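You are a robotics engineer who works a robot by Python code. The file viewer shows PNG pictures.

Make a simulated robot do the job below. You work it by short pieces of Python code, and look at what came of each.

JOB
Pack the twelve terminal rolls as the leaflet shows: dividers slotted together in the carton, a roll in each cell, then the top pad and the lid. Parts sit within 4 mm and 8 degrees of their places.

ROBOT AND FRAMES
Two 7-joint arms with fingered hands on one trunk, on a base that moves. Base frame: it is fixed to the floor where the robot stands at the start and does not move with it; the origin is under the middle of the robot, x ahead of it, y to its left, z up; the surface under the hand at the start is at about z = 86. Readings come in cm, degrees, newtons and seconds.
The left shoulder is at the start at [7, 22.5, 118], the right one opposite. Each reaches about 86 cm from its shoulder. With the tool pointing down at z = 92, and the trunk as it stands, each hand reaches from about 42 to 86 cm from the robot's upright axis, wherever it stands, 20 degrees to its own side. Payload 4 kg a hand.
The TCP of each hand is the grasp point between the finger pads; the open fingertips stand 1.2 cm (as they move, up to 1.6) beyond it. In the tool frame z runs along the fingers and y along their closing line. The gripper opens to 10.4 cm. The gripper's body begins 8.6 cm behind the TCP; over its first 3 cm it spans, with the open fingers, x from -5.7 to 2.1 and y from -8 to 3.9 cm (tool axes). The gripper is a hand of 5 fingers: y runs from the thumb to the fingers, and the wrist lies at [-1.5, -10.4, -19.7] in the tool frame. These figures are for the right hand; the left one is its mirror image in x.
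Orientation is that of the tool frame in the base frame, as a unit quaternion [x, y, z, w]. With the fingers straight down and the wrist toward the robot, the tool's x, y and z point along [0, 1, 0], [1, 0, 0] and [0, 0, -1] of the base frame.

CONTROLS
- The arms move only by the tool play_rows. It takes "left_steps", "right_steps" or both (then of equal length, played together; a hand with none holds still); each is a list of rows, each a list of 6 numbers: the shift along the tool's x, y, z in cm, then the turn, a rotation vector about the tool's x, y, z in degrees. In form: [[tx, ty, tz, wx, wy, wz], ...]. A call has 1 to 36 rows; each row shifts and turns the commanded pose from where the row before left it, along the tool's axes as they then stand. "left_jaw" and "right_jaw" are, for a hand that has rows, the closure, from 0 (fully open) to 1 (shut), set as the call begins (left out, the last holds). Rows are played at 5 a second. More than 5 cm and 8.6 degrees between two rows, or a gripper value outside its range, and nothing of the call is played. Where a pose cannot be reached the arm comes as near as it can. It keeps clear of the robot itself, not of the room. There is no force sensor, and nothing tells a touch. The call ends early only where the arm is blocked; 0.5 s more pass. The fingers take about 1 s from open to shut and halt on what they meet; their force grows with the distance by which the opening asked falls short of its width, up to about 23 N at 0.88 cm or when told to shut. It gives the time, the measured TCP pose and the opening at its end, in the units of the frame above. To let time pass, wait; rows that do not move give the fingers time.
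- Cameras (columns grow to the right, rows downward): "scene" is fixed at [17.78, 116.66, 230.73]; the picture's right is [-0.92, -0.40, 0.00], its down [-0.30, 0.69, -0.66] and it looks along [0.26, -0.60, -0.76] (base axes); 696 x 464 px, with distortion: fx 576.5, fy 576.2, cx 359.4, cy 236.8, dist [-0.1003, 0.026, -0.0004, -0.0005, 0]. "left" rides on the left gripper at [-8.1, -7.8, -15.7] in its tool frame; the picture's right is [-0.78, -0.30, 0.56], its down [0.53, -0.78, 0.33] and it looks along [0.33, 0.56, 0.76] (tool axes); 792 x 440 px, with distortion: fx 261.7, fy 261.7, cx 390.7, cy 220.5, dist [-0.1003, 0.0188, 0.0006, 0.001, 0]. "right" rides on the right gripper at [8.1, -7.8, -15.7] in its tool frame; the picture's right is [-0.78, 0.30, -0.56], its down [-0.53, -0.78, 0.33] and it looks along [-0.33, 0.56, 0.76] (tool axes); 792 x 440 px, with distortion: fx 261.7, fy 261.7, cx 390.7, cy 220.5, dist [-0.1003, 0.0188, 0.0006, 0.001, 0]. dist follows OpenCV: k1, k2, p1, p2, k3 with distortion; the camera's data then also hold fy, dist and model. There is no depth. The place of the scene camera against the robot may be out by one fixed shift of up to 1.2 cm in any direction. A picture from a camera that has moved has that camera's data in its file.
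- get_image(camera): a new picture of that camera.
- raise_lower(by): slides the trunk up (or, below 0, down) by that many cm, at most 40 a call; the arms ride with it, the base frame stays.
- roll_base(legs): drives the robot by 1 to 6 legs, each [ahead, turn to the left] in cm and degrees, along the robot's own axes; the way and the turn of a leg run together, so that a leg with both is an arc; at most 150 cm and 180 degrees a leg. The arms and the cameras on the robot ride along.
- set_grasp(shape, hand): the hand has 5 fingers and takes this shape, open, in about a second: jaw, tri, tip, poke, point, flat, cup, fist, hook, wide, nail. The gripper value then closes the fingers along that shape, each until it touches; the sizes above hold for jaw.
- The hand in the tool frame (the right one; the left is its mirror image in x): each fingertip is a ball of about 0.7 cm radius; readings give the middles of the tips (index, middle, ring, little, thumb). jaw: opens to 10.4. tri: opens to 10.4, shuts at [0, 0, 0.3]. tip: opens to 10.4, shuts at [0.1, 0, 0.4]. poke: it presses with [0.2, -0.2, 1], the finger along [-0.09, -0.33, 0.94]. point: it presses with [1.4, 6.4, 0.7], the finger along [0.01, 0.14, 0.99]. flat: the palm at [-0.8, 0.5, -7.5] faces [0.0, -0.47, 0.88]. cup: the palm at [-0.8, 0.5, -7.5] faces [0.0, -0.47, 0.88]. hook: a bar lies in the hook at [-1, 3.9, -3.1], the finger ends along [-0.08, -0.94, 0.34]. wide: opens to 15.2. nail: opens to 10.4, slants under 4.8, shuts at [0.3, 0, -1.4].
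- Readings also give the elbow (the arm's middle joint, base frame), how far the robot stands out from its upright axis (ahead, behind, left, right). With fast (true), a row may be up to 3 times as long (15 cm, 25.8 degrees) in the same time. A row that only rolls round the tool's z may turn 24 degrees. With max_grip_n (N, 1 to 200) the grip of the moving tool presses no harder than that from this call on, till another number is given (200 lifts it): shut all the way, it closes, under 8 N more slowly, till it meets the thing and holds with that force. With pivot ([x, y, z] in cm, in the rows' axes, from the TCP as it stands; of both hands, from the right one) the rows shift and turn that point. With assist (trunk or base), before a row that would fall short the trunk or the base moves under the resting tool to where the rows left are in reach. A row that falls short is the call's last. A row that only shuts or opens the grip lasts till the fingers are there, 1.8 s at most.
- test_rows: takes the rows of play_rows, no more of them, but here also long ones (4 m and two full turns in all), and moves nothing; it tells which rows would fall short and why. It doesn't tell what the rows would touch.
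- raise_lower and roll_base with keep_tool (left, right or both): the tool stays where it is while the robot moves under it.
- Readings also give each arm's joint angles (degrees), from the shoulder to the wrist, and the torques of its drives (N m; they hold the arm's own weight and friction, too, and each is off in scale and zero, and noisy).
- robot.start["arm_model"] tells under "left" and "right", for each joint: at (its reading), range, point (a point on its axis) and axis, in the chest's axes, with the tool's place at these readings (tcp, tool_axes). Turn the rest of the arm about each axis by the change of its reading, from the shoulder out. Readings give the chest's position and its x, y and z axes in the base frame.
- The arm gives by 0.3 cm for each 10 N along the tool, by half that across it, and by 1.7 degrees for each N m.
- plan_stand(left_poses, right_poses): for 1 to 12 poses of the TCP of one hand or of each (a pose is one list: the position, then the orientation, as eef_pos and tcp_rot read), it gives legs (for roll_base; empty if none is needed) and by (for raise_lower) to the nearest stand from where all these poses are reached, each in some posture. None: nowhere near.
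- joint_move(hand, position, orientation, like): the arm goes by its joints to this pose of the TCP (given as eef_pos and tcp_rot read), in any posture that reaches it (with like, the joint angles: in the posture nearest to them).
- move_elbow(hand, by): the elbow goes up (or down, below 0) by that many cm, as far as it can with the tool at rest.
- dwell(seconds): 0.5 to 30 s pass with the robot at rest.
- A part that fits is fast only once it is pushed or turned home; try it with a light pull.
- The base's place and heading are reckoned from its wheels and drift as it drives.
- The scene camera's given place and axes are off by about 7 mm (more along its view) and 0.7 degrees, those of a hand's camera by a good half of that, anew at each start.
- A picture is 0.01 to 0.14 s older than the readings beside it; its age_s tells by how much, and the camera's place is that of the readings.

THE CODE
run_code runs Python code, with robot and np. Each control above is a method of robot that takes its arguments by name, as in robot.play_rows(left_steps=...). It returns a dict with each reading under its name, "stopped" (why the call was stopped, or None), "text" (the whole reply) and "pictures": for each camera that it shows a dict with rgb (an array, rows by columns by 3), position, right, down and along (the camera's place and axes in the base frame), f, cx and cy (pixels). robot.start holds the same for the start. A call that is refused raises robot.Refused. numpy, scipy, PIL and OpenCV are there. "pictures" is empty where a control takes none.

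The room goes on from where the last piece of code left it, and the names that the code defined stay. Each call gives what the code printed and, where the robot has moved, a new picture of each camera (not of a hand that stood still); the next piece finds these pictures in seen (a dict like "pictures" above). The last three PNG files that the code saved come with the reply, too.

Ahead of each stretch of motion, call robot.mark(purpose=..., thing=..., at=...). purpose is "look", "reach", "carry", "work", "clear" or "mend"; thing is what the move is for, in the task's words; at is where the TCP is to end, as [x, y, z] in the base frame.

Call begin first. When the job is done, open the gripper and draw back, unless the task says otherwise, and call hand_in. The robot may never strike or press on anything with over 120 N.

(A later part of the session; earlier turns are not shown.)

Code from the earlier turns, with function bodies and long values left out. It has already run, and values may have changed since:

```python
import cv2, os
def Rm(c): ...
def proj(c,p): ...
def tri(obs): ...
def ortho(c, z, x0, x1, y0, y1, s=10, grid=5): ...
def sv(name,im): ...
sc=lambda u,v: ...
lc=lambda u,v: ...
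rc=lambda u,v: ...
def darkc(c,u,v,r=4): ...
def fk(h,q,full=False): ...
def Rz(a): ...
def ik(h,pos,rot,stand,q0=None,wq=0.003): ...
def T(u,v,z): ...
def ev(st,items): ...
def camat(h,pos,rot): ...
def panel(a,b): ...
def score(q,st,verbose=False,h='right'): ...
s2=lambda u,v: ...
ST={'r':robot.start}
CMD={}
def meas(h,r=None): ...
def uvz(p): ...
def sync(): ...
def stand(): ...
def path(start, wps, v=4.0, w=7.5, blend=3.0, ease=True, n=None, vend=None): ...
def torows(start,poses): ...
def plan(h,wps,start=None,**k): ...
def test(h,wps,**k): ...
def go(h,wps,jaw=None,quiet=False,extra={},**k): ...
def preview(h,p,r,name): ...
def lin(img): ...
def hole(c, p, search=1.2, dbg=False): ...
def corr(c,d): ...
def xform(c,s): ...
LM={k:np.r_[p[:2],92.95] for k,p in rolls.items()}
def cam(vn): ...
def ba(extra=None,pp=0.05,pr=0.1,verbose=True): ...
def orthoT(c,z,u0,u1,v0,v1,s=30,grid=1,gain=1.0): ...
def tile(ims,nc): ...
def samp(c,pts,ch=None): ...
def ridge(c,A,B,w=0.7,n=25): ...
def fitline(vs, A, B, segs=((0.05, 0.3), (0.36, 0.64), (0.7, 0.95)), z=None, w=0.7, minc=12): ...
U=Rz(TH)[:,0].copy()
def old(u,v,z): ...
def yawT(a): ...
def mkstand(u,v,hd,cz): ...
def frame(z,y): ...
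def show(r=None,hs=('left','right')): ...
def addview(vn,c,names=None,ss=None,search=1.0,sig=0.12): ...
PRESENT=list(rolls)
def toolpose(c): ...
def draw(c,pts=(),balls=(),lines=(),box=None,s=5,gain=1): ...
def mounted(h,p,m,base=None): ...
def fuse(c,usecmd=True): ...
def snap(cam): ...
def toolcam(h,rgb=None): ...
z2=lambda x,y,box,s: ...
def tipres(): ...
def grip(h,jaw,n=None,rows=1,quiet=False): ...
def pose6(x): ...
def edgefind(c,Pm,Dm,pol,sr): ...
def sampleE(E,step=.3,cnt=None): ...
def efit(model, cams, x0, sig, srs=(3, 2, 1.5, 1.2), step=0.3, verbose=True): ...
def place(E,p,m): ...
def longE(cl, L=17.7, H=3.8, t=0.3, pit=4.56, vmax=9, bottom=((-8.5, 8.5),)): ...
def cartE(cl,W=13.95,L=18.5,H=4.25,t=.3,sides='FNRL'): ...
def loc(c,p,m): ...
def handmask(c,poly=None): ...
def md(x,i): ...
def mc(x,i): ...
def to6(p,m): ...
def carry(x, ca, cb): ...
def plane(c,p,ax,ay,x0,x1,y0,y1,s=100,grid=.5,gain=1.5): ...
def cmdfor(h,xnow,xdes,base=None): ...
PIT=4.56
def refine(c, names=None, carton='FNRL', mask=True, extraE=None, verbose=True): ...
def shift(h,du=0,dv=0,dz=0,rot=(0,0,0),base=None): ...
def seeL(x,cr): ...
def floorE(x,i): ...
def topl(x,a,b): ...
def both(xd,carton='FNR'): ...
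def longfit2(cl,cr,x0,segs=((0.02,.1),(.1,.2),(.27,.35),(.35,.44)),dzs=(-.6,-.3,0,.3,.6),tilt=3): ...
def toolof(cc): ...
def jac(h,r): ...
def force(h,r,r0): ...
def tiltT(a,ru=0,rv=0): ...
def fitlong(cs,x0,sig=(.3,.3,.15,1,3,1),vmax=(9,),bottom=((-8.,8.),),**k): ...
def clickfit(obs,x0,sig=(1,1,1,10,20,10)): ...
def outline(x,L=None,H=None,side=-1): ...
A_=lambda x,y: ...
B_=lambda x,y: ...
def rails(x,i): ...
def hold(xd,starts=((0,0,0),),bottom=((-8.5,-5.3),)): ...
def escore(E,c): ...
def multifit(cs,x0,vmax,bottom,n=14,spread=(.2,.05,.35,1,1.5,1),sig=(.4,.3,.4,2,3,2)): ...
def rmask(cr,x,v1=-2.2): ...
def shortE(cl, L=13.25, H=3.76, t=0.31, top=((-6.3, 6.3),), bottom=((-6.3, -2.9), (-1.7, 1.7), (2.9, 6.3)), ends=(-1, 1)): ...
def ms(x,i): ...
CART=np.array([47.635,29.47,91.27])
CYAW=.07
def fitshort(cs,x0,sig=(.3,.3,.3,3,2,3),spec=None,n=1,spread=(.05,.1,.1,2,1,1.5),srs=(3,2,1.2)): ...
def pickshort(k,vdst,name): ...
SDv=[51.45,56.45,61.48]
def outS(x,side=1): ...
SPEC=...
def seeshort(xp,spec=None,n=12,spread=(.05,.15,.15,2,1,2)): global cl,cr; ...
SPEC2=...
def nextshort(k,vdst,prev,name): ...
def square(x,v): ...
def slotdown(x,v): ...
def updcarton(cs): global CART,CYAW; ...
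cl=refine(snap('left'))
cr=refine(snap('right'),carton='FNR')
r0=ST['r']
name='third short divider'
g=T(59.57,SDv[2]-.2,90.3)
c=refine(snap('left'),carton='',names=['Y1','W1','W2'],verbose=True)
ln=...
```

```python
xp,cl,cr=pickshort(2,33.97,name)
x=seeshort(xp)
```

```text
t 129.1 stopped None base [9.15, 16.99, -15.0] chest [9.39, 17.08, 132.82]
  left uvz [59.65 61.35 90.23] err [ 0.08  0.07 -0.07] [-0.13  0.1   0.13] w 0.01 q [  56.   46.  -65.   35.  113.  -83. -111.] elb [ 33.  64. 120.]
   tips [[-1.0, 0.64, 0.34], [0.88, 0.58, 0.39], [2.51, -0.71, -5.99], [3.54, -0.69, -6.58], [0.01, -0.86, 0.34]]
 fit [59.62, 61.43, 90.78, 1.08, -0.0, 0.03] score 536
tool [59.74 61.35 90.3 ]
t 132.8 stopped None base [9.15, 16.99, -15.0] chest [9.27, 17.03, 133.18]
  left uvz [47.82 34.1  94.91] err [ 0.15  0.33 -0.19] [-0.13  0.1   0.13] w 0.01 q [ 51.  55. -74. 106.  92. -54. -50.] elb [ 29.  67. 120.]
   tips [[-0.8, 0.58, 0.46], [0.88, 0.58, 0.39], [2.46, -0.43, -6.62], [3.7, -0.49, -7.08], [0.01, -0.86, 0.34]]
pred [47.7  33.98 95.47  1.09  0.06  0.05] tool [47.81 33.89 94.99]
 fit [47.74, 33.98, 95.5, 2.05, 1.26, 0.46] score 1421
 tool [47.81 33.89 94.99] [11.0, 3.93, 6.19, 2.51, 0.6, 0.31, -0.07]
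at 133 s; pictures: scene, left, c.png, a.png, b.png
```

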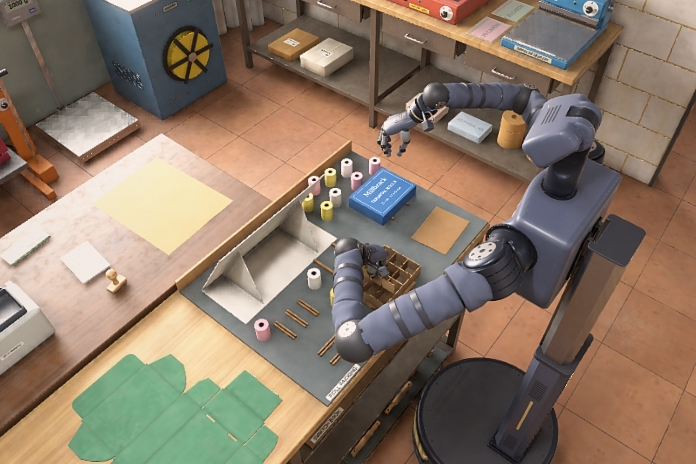

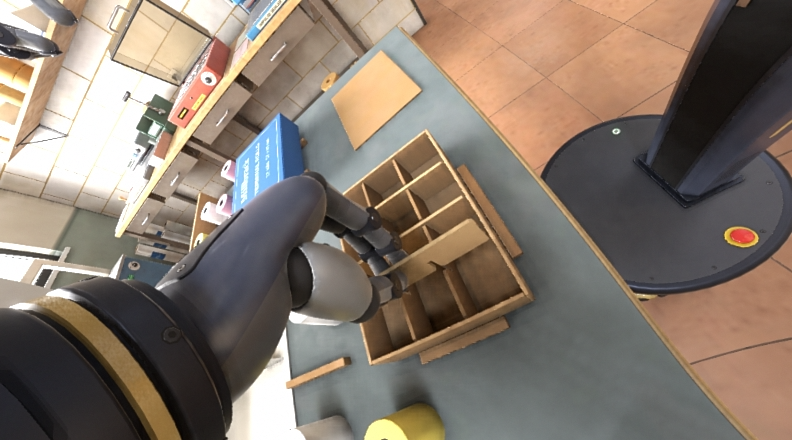

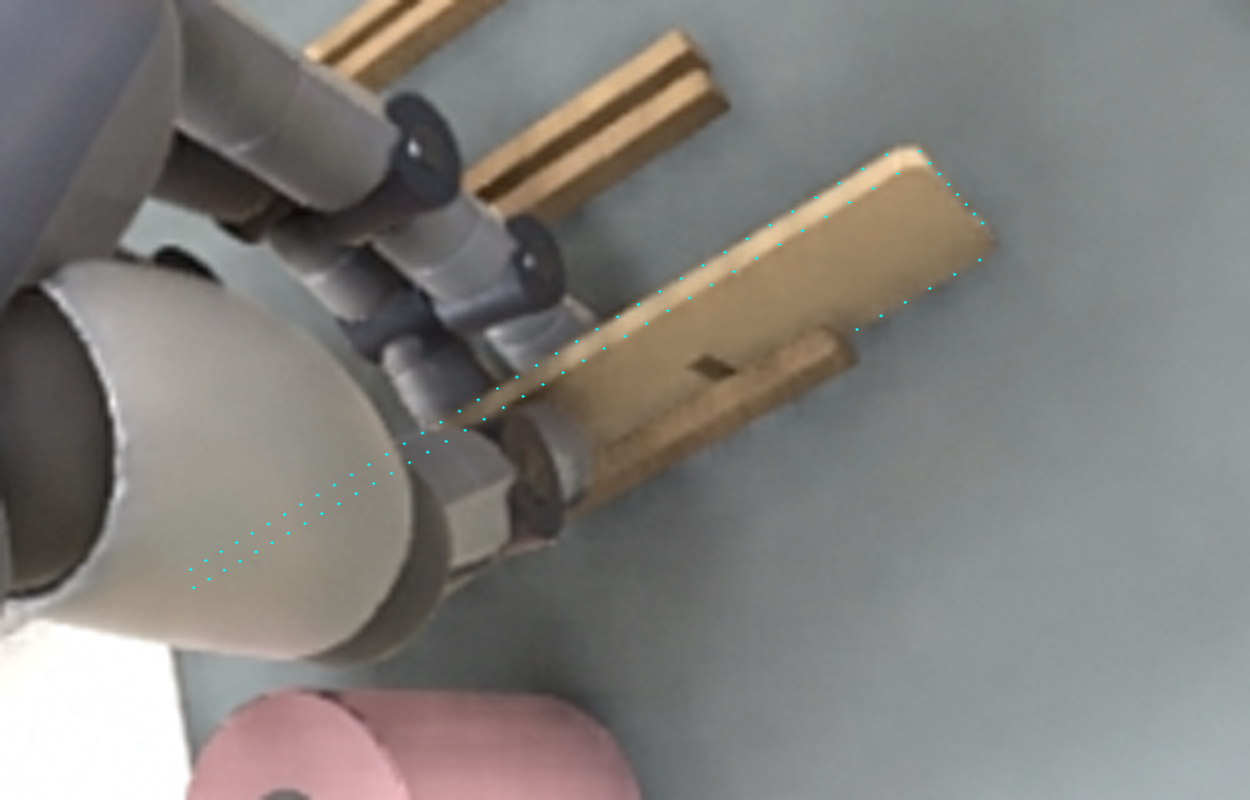

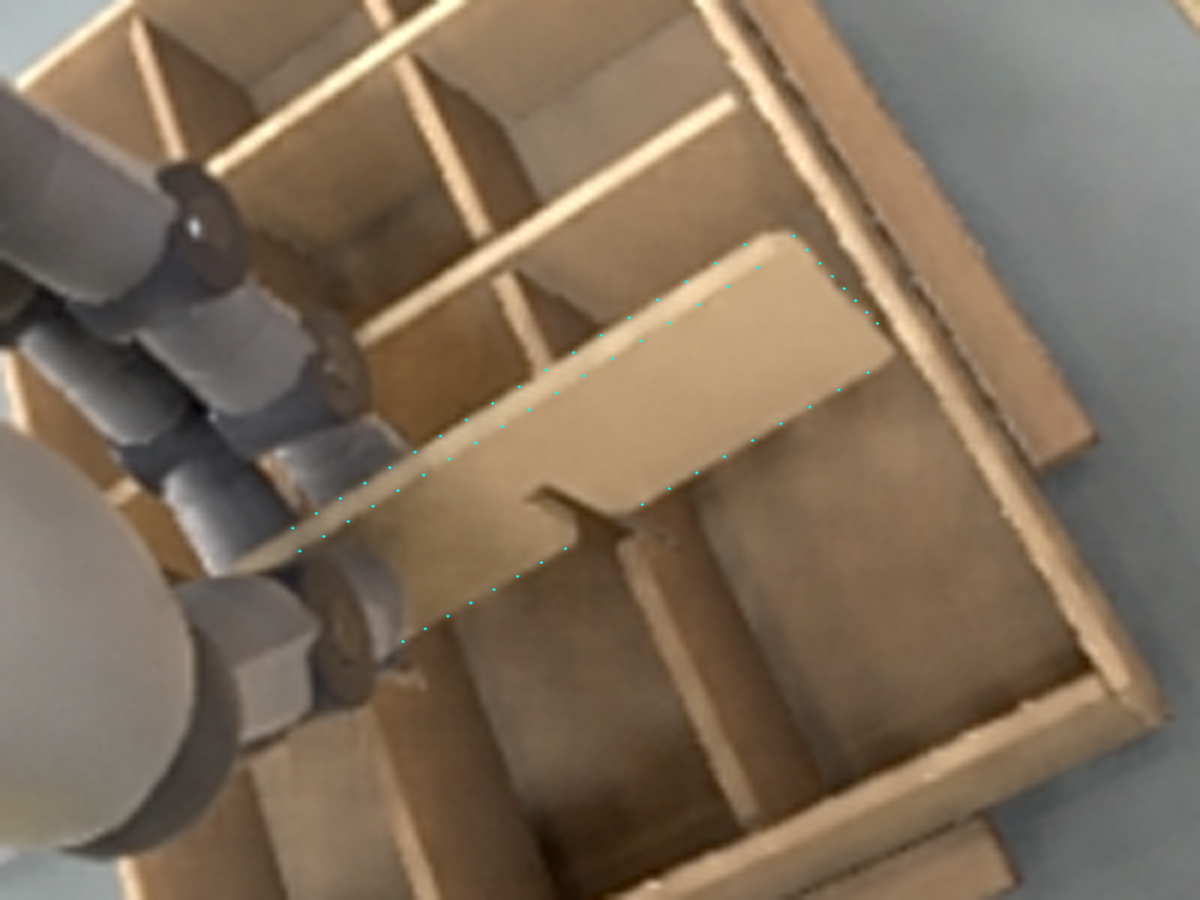

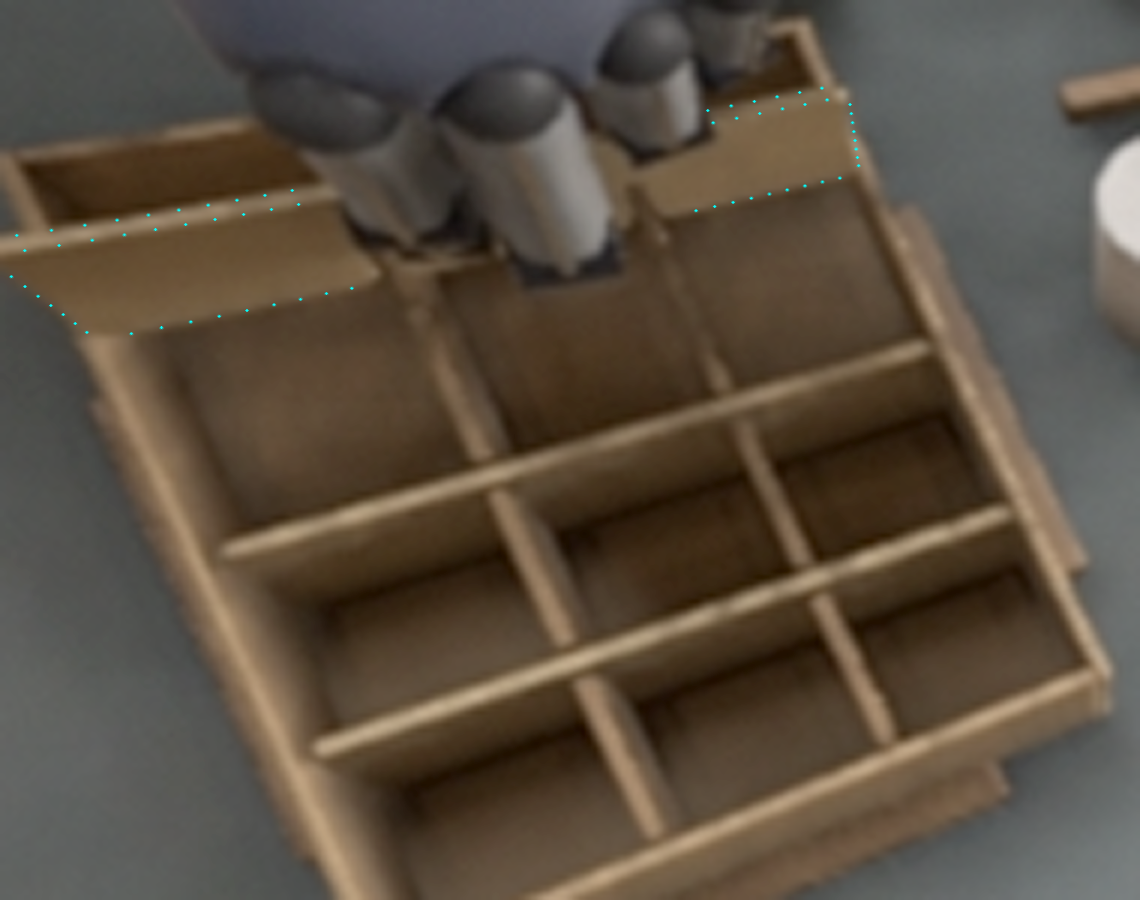

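```python
def square(x,v,u=47.63):
    xd=np.array([u,v,95.25,0,0,CYAW])
    go('left',[cmdfor('left',x,xd)],v=.5,w=2,quiet=True)
    x=seeshort(xd,n=6,spread=(.05,.1,.1,1,1,1))
    p,m=pose6(x); sv('c.png',tile([plane(cl,p+m[:,1]*.155,-m[:,0],m[:,2],-1,7.5,-5,.8,s=80),orthoT(cl,91.04,40,55,28,39,45,1,1.3)],2)); return x
x=square(x,33.97)
```

```text
fit [47.57, 33.96, 95.29, 0.66, -1.33, -0.26] score 1496
 tool [47.68 33.85 94.79] [10.62, 3.38, 5.88, 2.35, 0.45, 0.39, 0.0]
at 134 s; pictures: scene, a.png, b.png, c.png
```

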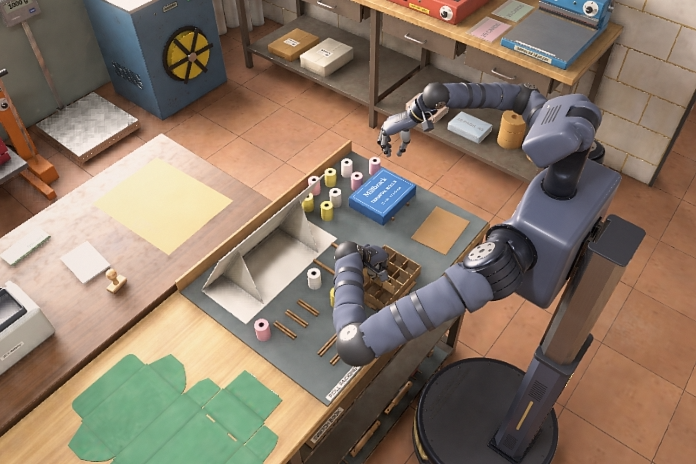

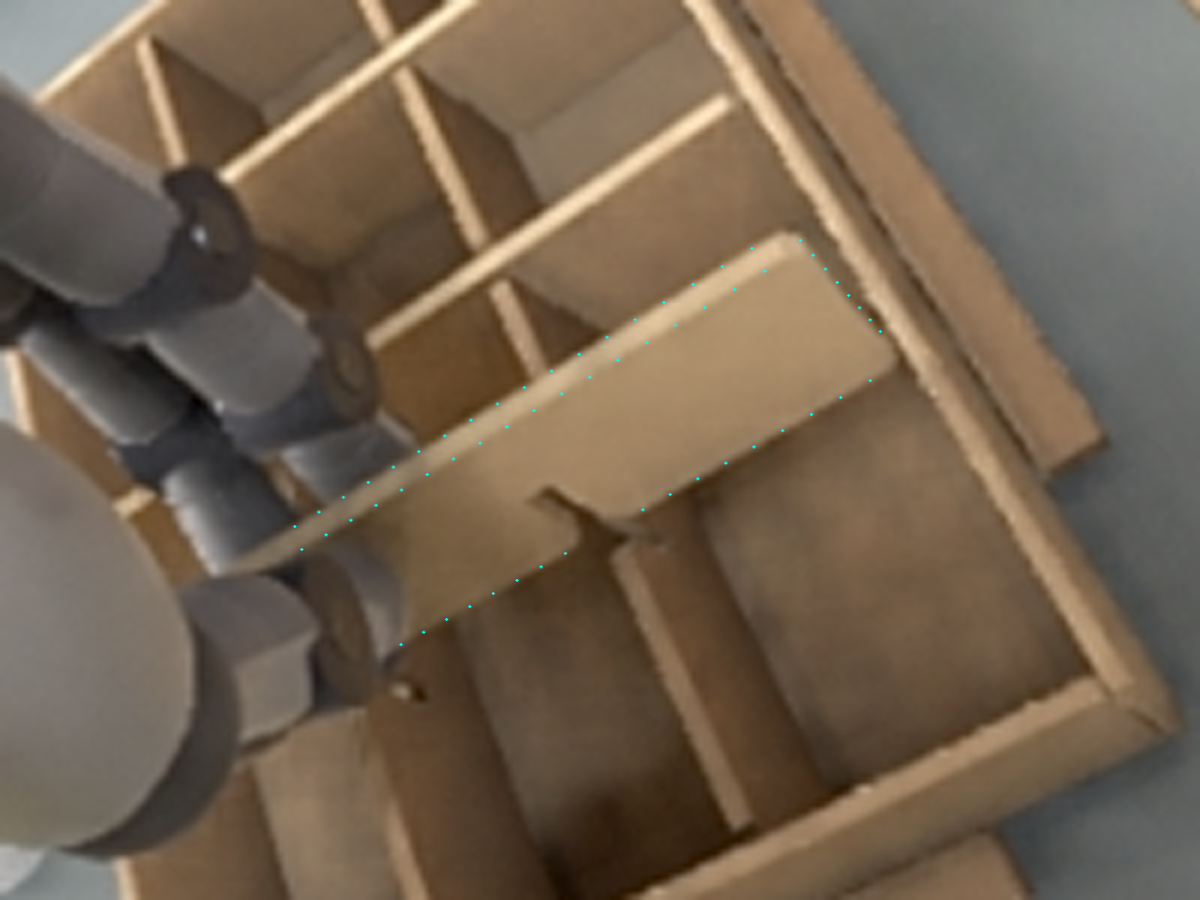

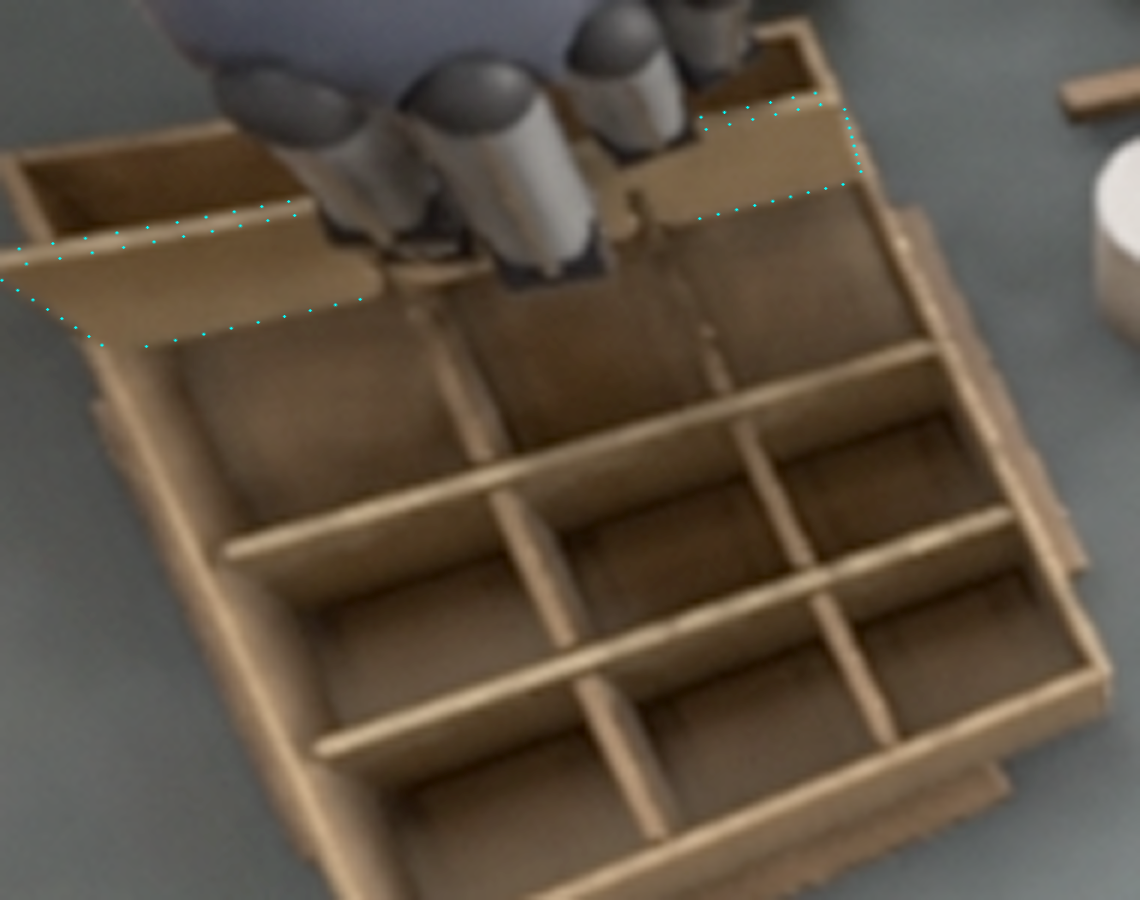

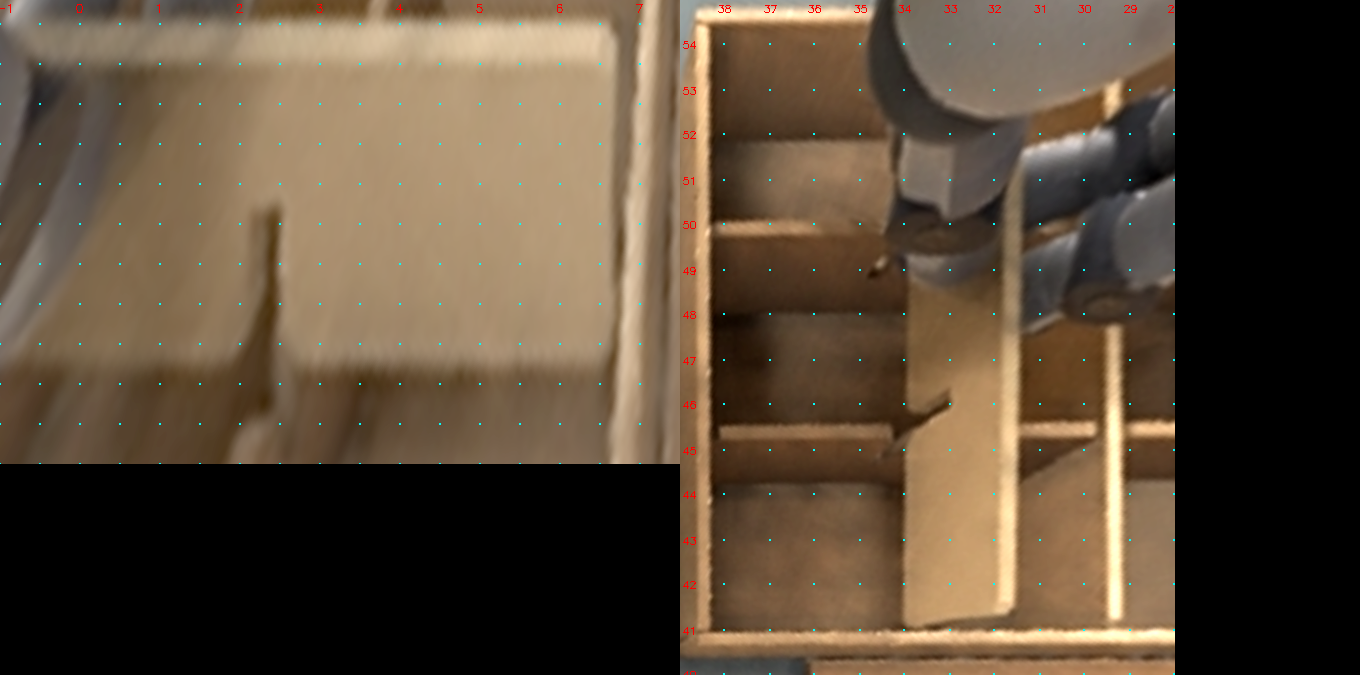

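```python
def snapavg(nm,n=4):
    cs=[snap(nm) for _ in range(n)]; c=dict(cs[-1]); c['rgb']=np.mean([k['rgb'].astype(float) for k in cs],0).round().astype(np.uint8); return c
for it in range(2):
    cl=refine(snapavg('left'),verbose=True); cr=refine(snapavg('right'),carton='FNR',verbose=True); cr['mask']=None
    for p0 in (-1.3,0,1):
        xx,ln=fitshort([cl,cr],[47.6,33.96,95.28,.5,p0,0],spec=SPEC,n=4,spread=(.05,.1,.1,1,.3,.5))
```

```text
left trim [-0.06  0.03  0.04 -0.05 -0.04  0.09] holes [('P3', 0.0), ('W4', 0.1), ('P4', 0.1)] edge (np.int64(212), np.float64(0.11))
right trim [ 0.01 -0.02  0.04 -0.01  0.09  0.04] holes [('W1', 0.0), ('W2', 0.0), ('Y2', 0.1), ('Y3', 0.0), ('W3', 0.1), ('P3', 0.0)] edge (np.int64(228), np.float64(0.16))
 fit [47.57, 33.96, 95.29, 0.66, -1.33, -0.27] score 1526
 fit [47.57, 33.96, 95.29, 0.65, -1.31, -0.26] score 1521
 fit [47.57, 33.96, 95.29, 0.66, -1.32, -0.26] score 1521
left trim [-0.06  0.03  0.04 -0.05 -0.04  0.08] holes [('P3', 0.0), ('W4', 0.1), ('P4', 0.1)] edge (np.int64(212), np.float64(0.1))
right trim [ 0.01 -0.01  0.04 -0.01  0.09  0.04] holes [('W1', 0.0), ('W2', 0.0), ('Y2', 0.1), ('Y3', 0.0), ('W3', 0.1), ('P3', 0.0)] edge (np.int64(228), np.float64(0.16))
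 fit [47.57, 33.96, 95.29, 0.65, -1.32, -0.26] score 1517
 fit [47.57, 33.96, 95.29, 0.65, -1.33, -0.27] score 1512
 fit [47.57, 33.96, 95.29, 0.65, -1.32, -0.26] score 1518
at 134 s; pictures: none, as the robot has not moved
```

```python
x=xx
base0=CMD['left']
f=lambda z:cmdfor('left',x,[47.64,33.97,z,0,-.1,CYAW],base=base0)
go('left',[f(x[2]-.08)+(.15,),f(94.2)+(.45,)],blend=0)
x1=seeshort([47.64,33.97,94.25,0,0,.2],spec=[SPEC2[0]|{'bottom':((-6,-3),(-1.7,1))},SPEC2[1]],n=8,spread=(.03,.1,.15,1,1.2,1))
```

```text
t 135.4 stopped None base [9.15, 16.99, -15.0] chest [9.28, 17.02, 133.18]
  left uvz [47.68 33.74 93.71] err [ 0.05 -0.01 -0.06] [ 0.17 -0.03  0.23] w 0.01 q [ 48.  55. -73. 104.  94. -51. -54.] elb [ 28.  67. 120.]
   tips [[-0.95, 0.62, 0.41], [0.88, 0.58, 0.39], [2.46, -0.43, -6.62], [3.7, -0.49, -7.08], [0.01, -0.86, 0.34]]
 fit [47.61, 33.89, 94.22, 0.38, 0.03, 0.46] score 1193
 tool [47.74 33.79 93.71] [10.84, 3.35, 5.93, 2.56, 0.5, 0.3, -0.05]
at 135 s; pictures: scene, left, a.png, b.png
```

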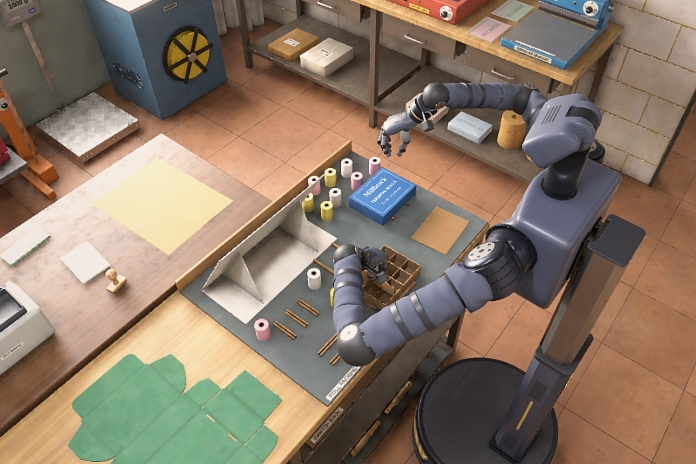

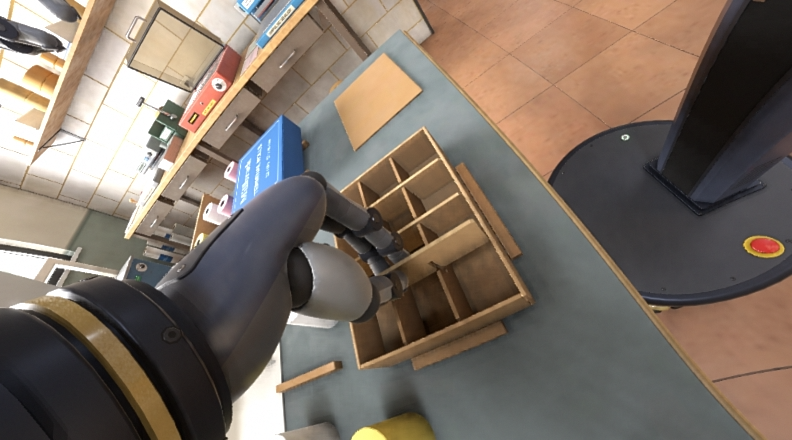

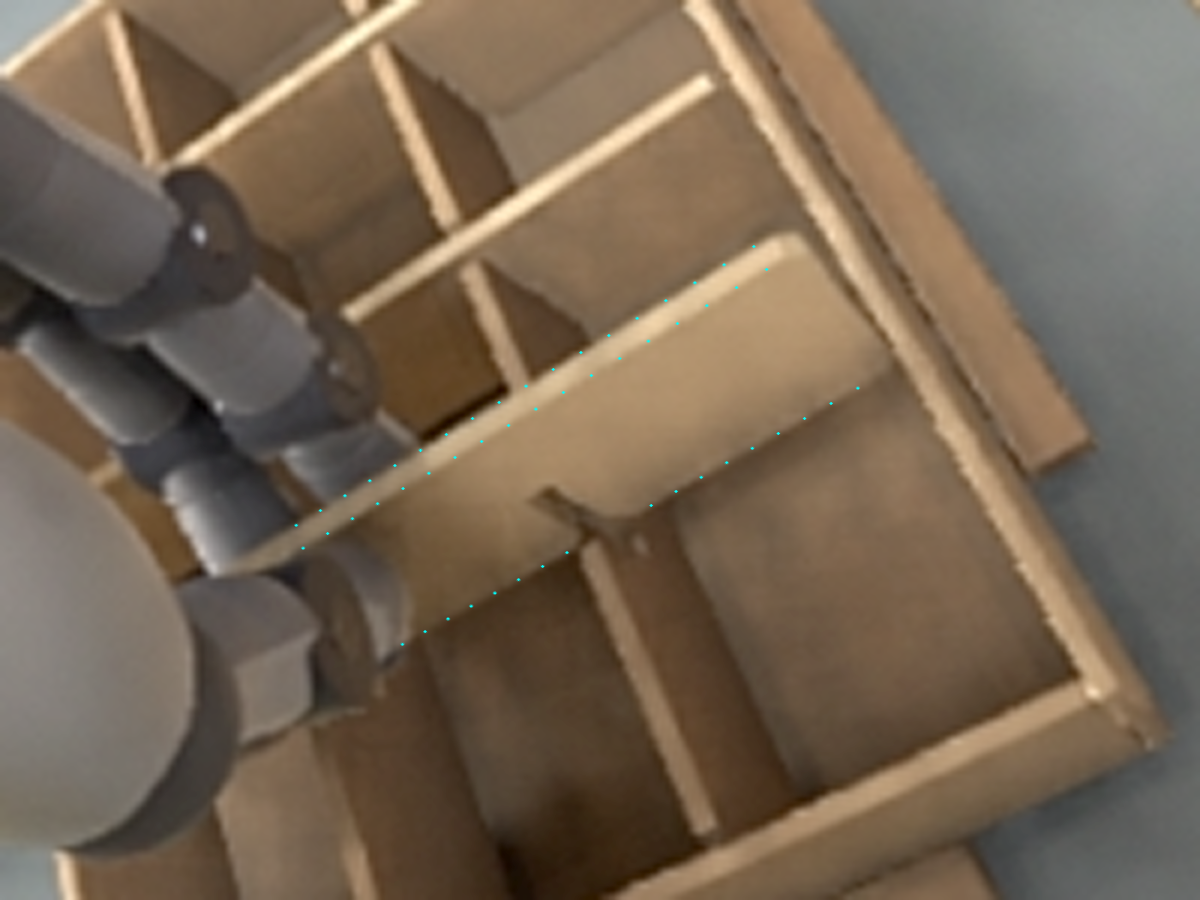

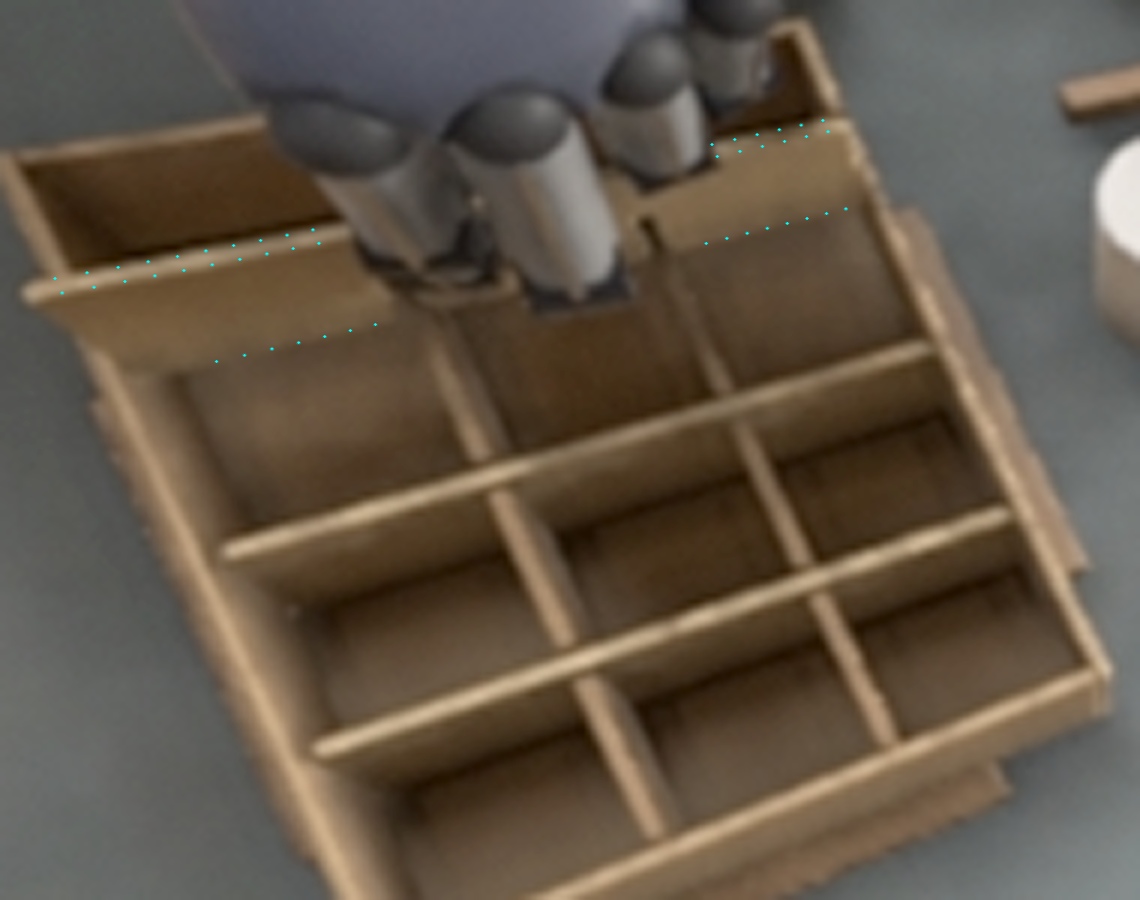

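```python
b1=CMD['left']
go('left',[shift('left',.02,.06,-.4,base=b1)+(.4,),shift('left',.03,.08,-1.7,base=b1)+(.6,),shift('left',.03,.08,-3.2,base=b1)+(.8,)],blend=0)
x2=seeshort([47.63,33.96,91.15,0,0,.2],spec=SPEC2,n=10,spread=(0,.1,.4,1,1.5,1))
```

```text
t 137.1 stopped None base [9.15, 16.99, -15.0] chest [9.27, 17.03, 133.13]
  left uvz [47.77 33.75 90.5 ] err [ 0.1  -0.09 -0.07] [ 0.07 -0.16  0.23] w 0.01 q [ 47.  53. -75. 101.  95. -48. -58.] elb [ 28.  66. 119.]
   tips [[-0.82, 0.58, 0.4], [0.88, 0.58, 0.39], [2.46, -0.43, -6.62], [3.7, -0.49, -7.08], [0.01, -0.86, 0.34]]
 fit [47.63, 33.95, 91.18, 0.67, 0.19, 0.88] score 1107
 tool [47.79 33.85 90.68] [10.85, 3.61, 5.63, 2.22, 0.51, 0.2, -0.06]
at 137 s; pictures: scene, left, a.png, b.png
```

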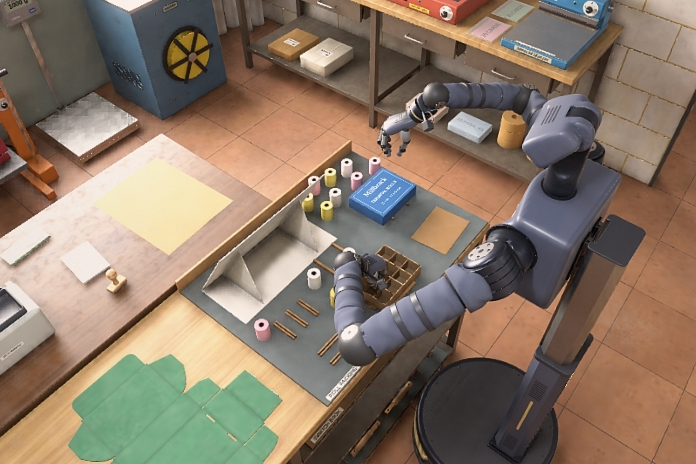

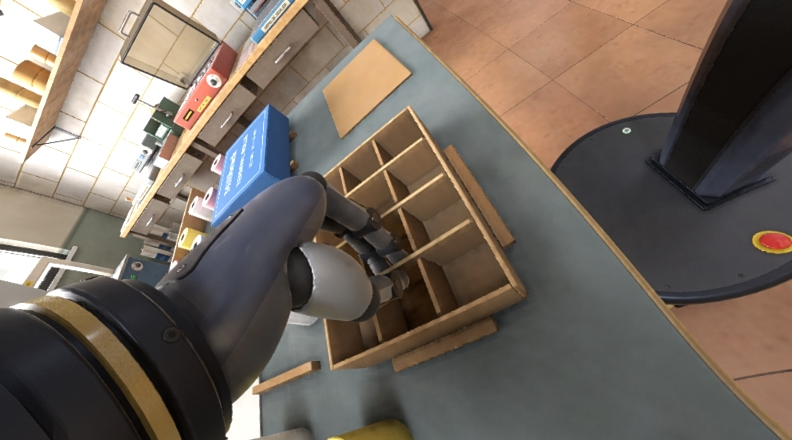

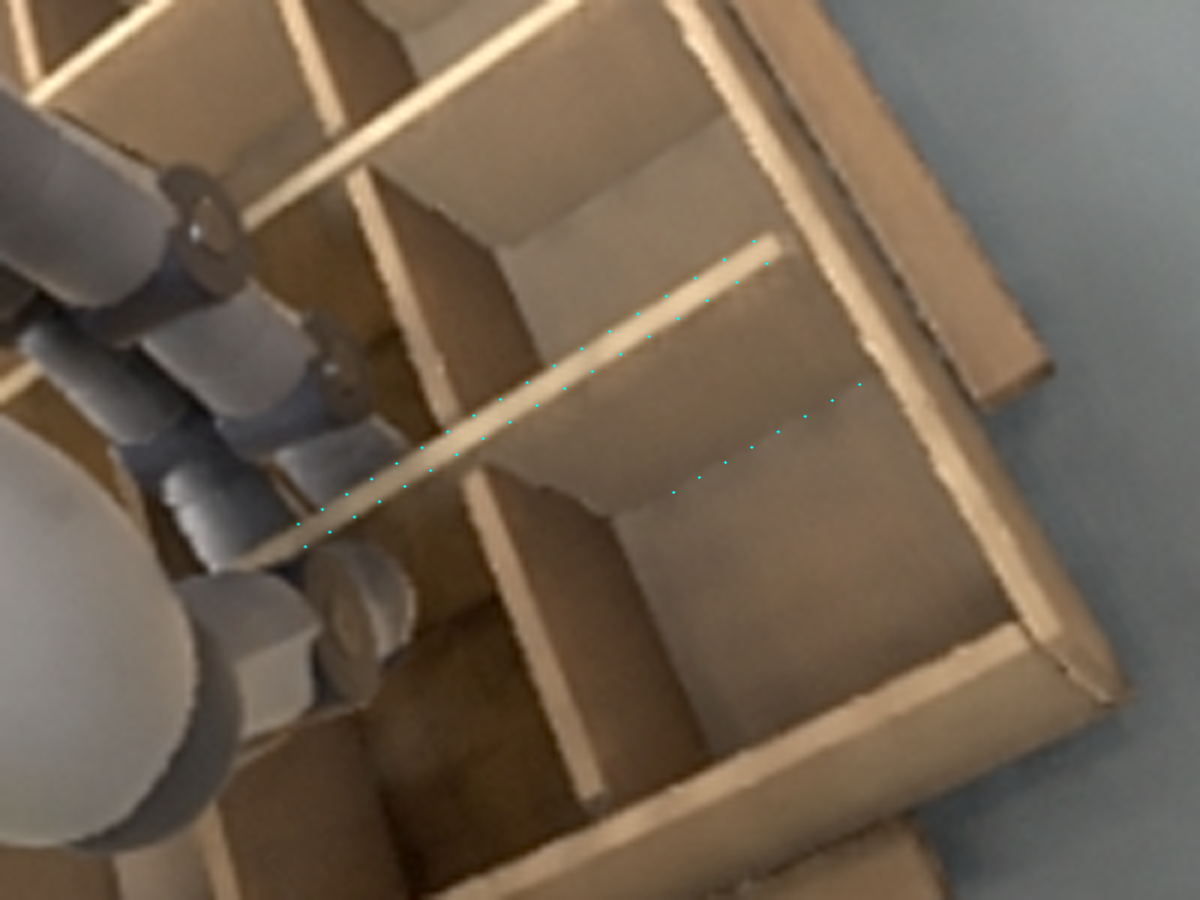

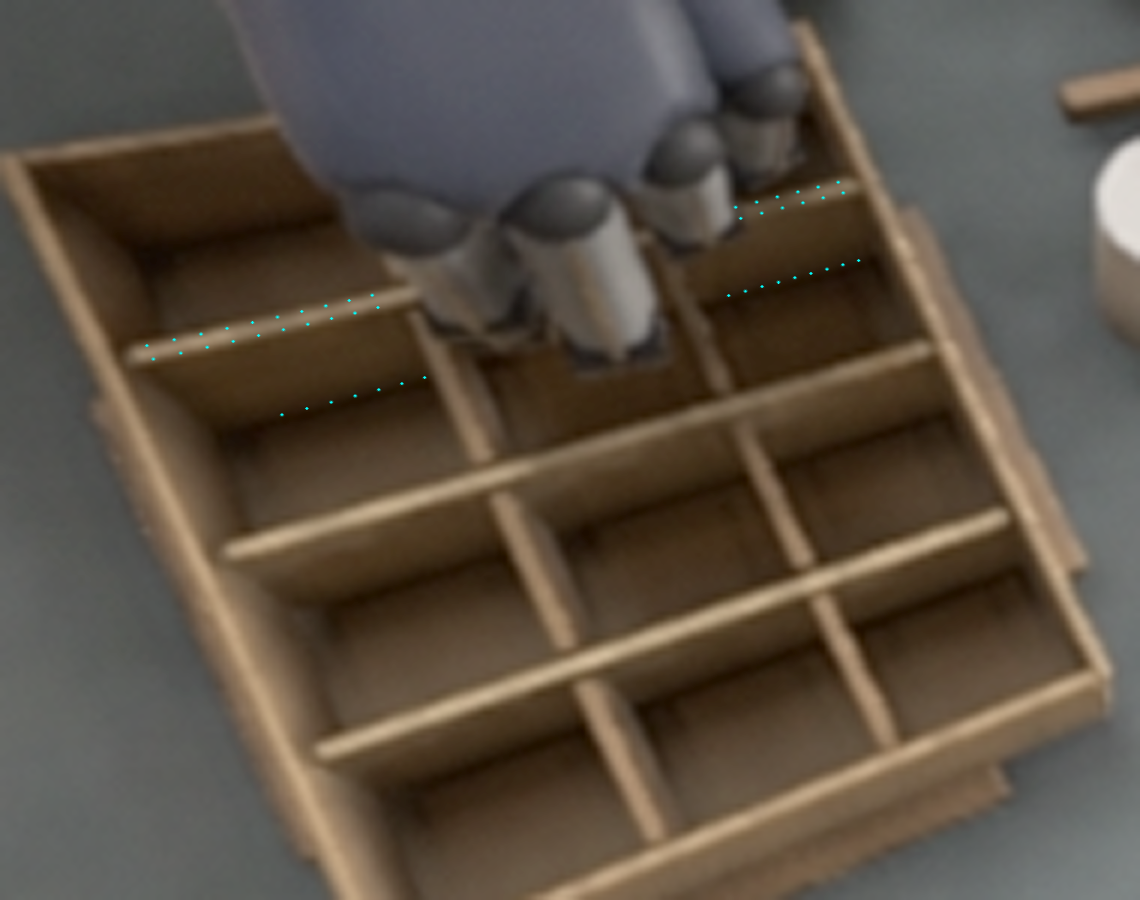

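```python
RR=2.0; RH=5.7; RHOLE=.6
def rollE(c,p,m,r=None,H=None,rh=None,parts='thsb',N=36,smax=None,ph=None):
    # edges of a roll whose top centre is p, axes m; ph = fixed azimuth of the camera (keeps sampling constant)
    r=r or RR; H=H or RH; rh=rh or RHOLE
    l=m.T@(c['position']-p); a0=np.arctan2(l[1],l[0]); d=np.hypot(l[0],l[1]); da=np.arccos(min(.999,r/d)) if d>r else 0.05
    P=lambda a,rr,z:np.array([rr*np.cos(a),rr*np.sin(a),z]); E=[]
    def arc(rr,z,a1,a2,n,pol=0):
        k=1/np.cos((a2-a1)/n/2)
        for i in range(n):
            u,v=a1+(a2-a1)*i/n,a1+(a2-a1)*(i+1)/n
            E.append((P(u,rr*k,z),P(v,rr*k,z))+((P((u+v)/2,pol,0),) if pol else ()))
    if 't' in parts: arc(r,0,a0,a0+2*np.pi,N)
    if 'h' in parts: arc(rh,0,a0,a0+2*np.pi,14,1)
    if 's' in parts:
        for s in (-1,1):
            zs=np.linspace(-.4,-(smax or H-.3),15)
            for z0,z1 in zip(zs[:-1],zs[1:]): E.append((P(a0+s*da,r,z0),P(a0+s*da,r,z1)))
    if 'b' in parts: arc(r,-H,a0-da*.92,a0+da*.92,18)
    return place(E,p,m)
def seg(E): return [e[:2] for e in E]
def drawE(c,E,box,s=6,gain=1.2,pts=()):
    im=draw(c,pts=pts,box=box,s=s,gain=gain); x0,y0=box[:2]
    Pm=sampleE(E,.3)[0]
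    for q in proj(c,Pm): cv2.circle(im,tuple(int(round(a*16)) for a in ((q[0]-x0+.5)*s-.5,(q[1]-y0+.5)*s-.5)),18,(255,0,0),-1,cv2.LINE_AA,4)
    return im
def boxof(c,p,hw=50,hh=None):
    q=proj(c,p)[0]; H,W=c['rgb'].shape[:2]; hh=hh or hw
    x0=int(np.clip(q[0]-hw,0,W-2*hw)); y0=int(np.clip(q[1]-hh,0,H-2*hh)); return (x0,y0,x0+2*hw,y0+2*hh)
ims=[]
for k,cc in (('P1',c),('Y1',c),('W1',cr),('W2',cr)):
    u0=uvz(LM[k]); cc=dict(cc); 
    def md(x,i): 
        p,m=pose6([x[0],x[1],92.76,0,0,0]); return rollE(cc,p,m,r=x[2],H=x[3],rh=x[4])
    xr=efit(md,[cc],[u0[0],u0[1],2,5.75,.6],[.2,.2,.1,.2,.1],step=1.)
    print(k,u0); ims.append(drawE(cc,md(xr,0),boxof(cc,LM[k]-[0,0,2.5],55),s=6))
sv('a.png',tile(ims,2))
```

```text
x [63.39, 66.3, 1.99, 5.56, 0.78] 
 sd [0.01, 0.0, 0.0, 0.03, 0.01] n 89 med px 0.12 inl 0.88
P1 [63.43 66.29 92.73]
 x [53.93, 44.67, 2.0, 5.55, 0.73] 
 sd [0.01, 0.02, 0.01, 0.02, 0.02] n 96 med px 0.12 inl 0.96
Y1 [53.94 44.57 92.73]
 x [63.87, 43.45, 2.0, 5.58, 0.68] 
 sd [0.01, 0.01, 0.01, 0.05, 0.02] n 93 med px 0.10 inl 0.99
W1 [63.89 43.44 92.74]
 x [60.69, 30.64, 2.0, 5.6, 0.7] 
 sd [0.01, 0.01, 0.01, 0.08, 0.01] n 91 med px 0.11 inl 0.96
W2 [60.7  30.65 92.72]
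at 137 s; pictures: a.png
```

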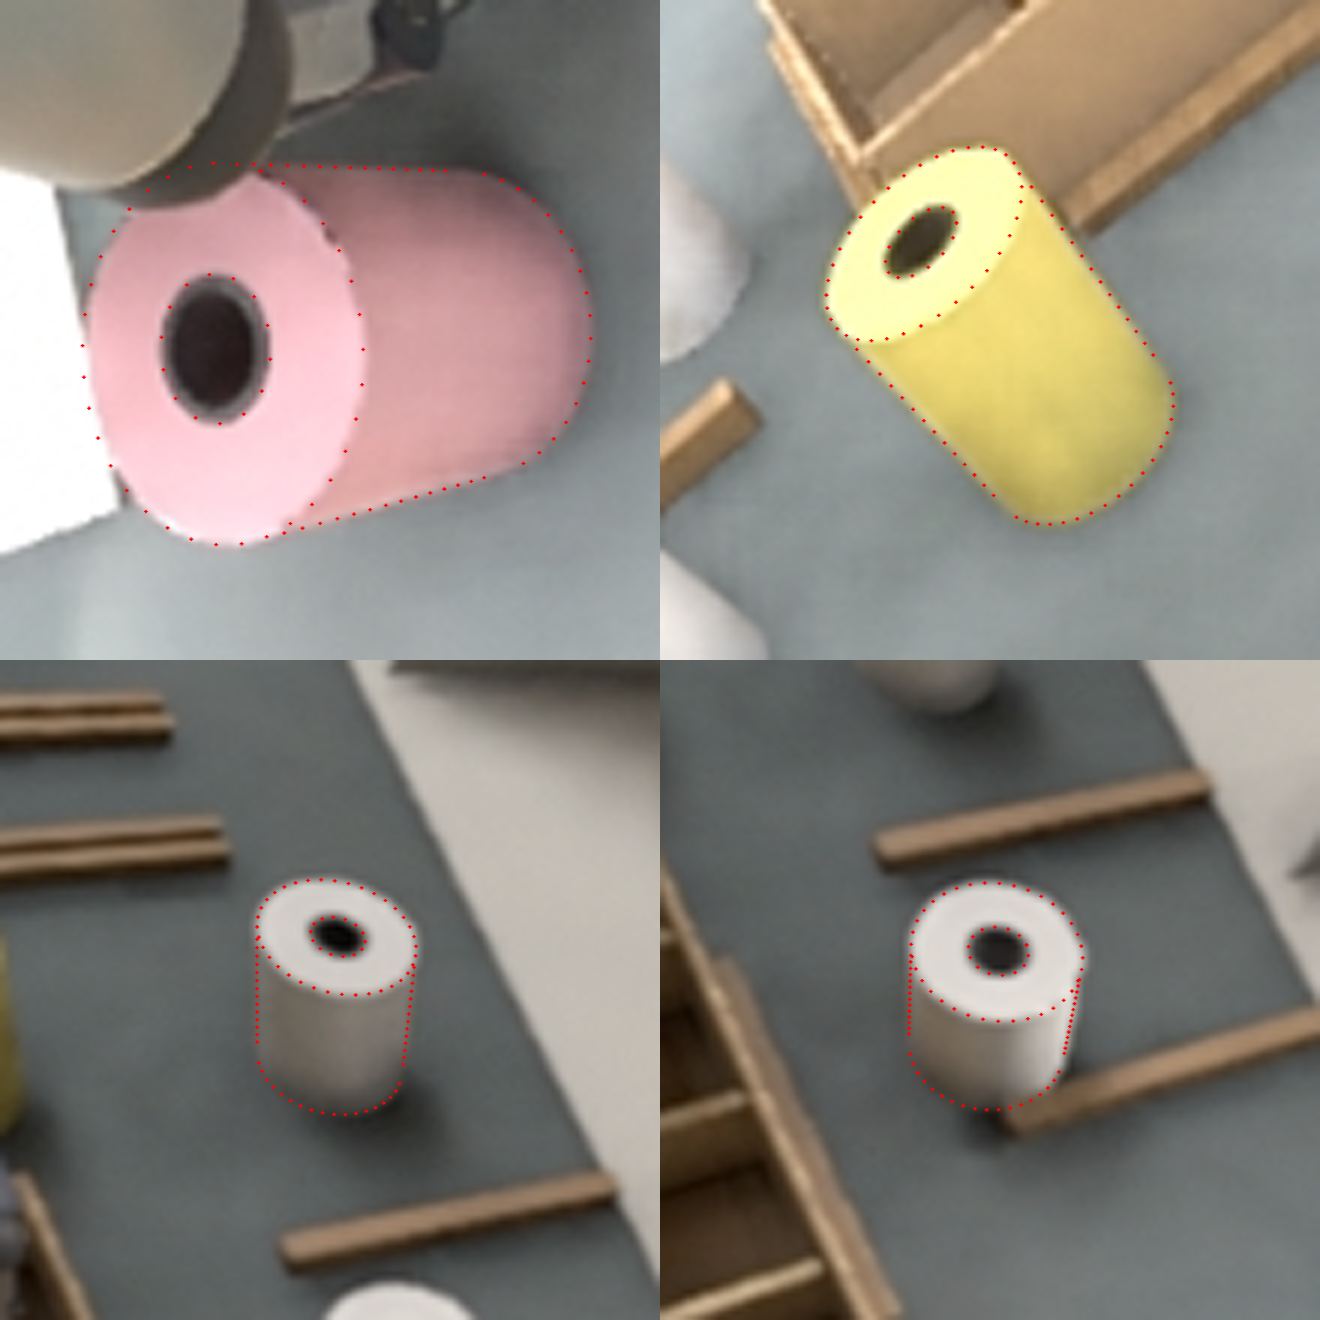

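```python
RH=5.57; RHOLE=.76
def cell(i,j,z=92.98):
    d=Rz(CYAW)@np.array([{1:4.57,0:.03,-1:-4.54}[i],j*PIT,0]); return np.array([CART[0]+d[0],CART[1]+d[1],z])
st=stand()
ev(st,[('W1','left',LM['W1'],yawT(-45)),('W2','left',LM['W2'],yawT(-45)),('c1','left',T(*cell(1,1.5)),yawT(-45)),('c2','left',T(*cell(1,.5)),yawT(-45)),('c1h','left',T(*cell(1,1.5,99)),yawT(-45)),('W1','left',LM['W1'],yawT(-60)),('c1','left',T(*cell(1,1.5)),yawT(-60))])
g=T(63.89,43.44,92.3)
robot.mark(purpose='clear',thing=name,at=shift('left',0,0,3)[0].tolist())
go('left',[shift('left',0,0,-.1)],n=1,quiet=True)
grip('left',.83,rows=1,quiet=True)
go('left',[shift('left',0,0,3)],v=1.6,quiet=True)
robot.mark(purpose='reach',thing='white roll',at=g.tolist())
go('left',[shift('left',1,.5,3.5),(g+[0,0,5.5]-2*U,yawT(-62)),(g+[0,0,2.5],yawT(-60),2.5)],jaw=.46,blend=3)
cl=refine(snap('left'),names=['Y1','W2'],carton='FL'); cr=refine(snap('right'),carton='FNRL',names=[k for k in PRESENT if k!='W1'])
print(uvz(toolof(cl)[0]))
sv('a.png',draw(cl,box=(280,170,540,380),s=5,gain=1.2)); sv('b.png',orthoT(cr,91.04,40,55,19,40,50,1,1.3))
```

```text
W1             l e=0.00 [ 41.  46. -50.  81.  74. -51. -25.] elbow uvz [ 29.  64. 116.]
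  W2             l e=0.00 [ 45.  39. -63.  92.  56. -50.   2.] elbow uvz [ 32.  60. 115.]
  c1             l e=0.00 [ 37.  56. -62. 111.  53. -46.   8.] elbow uvz [ 25.  67. 118.]
  c2             l e=0.00 [ 38.  49. -64. 111.  47. -50.  14.] elbow uvz [ 27.  65. 116.]
  c1h            l e=0.00 [ 41.  58. -58. 117.  58. -53.   9.] elbow uvz [ 26.  68. 120.]
  W1             l e=0.00 [ 41.  41. -44.  74.  81. -61. -48.] elbow uvz [ 30.  62. 115.]
  c1             l e=0.00 [ 37.  54. -59. 106.  70. -48. -19.] elbow uvz [ 26.  67. 117.]
t 142.1 stopped None base [9.15, 16.99, -15.0] chest [9.25, 17.23, 133.02]
  left uvz [63.82 43.61 94.74] err [-0.07  0.17 -0.06] [ 0.09 -0.21  0.14] w 5.51 q [ 56.  49. -69.  77.  96. -50. -45.] elb [ 32.  65. 121.]
   tips [[-0.9, 3.57, 0.42], [0.77, 3.49, 0.43], [2.58, -0.7, -5.5], [3.61, -0.89, -6.17], [-0.09, -3.57, 0.3]]
left trim [ 0.   -0.04  0.05 -0.04 -0.   -0.14] holes [('W2', 0.3)] edge (np.int64(140), np.float64(0.14))
right trim [ 0.   -0.03  0.05 -0.04  0.12  0.04] holes [('Y1', 0.0), ('W2', 0.1), ('Y2', 0.1), ('Y3', 0.1), ('W3', 0.1), ('P3', 0.0)] edge (np.int64(300), np.float64(0.16))
[63.87 43.48 94.71]
at 142 s; pictures: scene, left, a.png, b.png
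```

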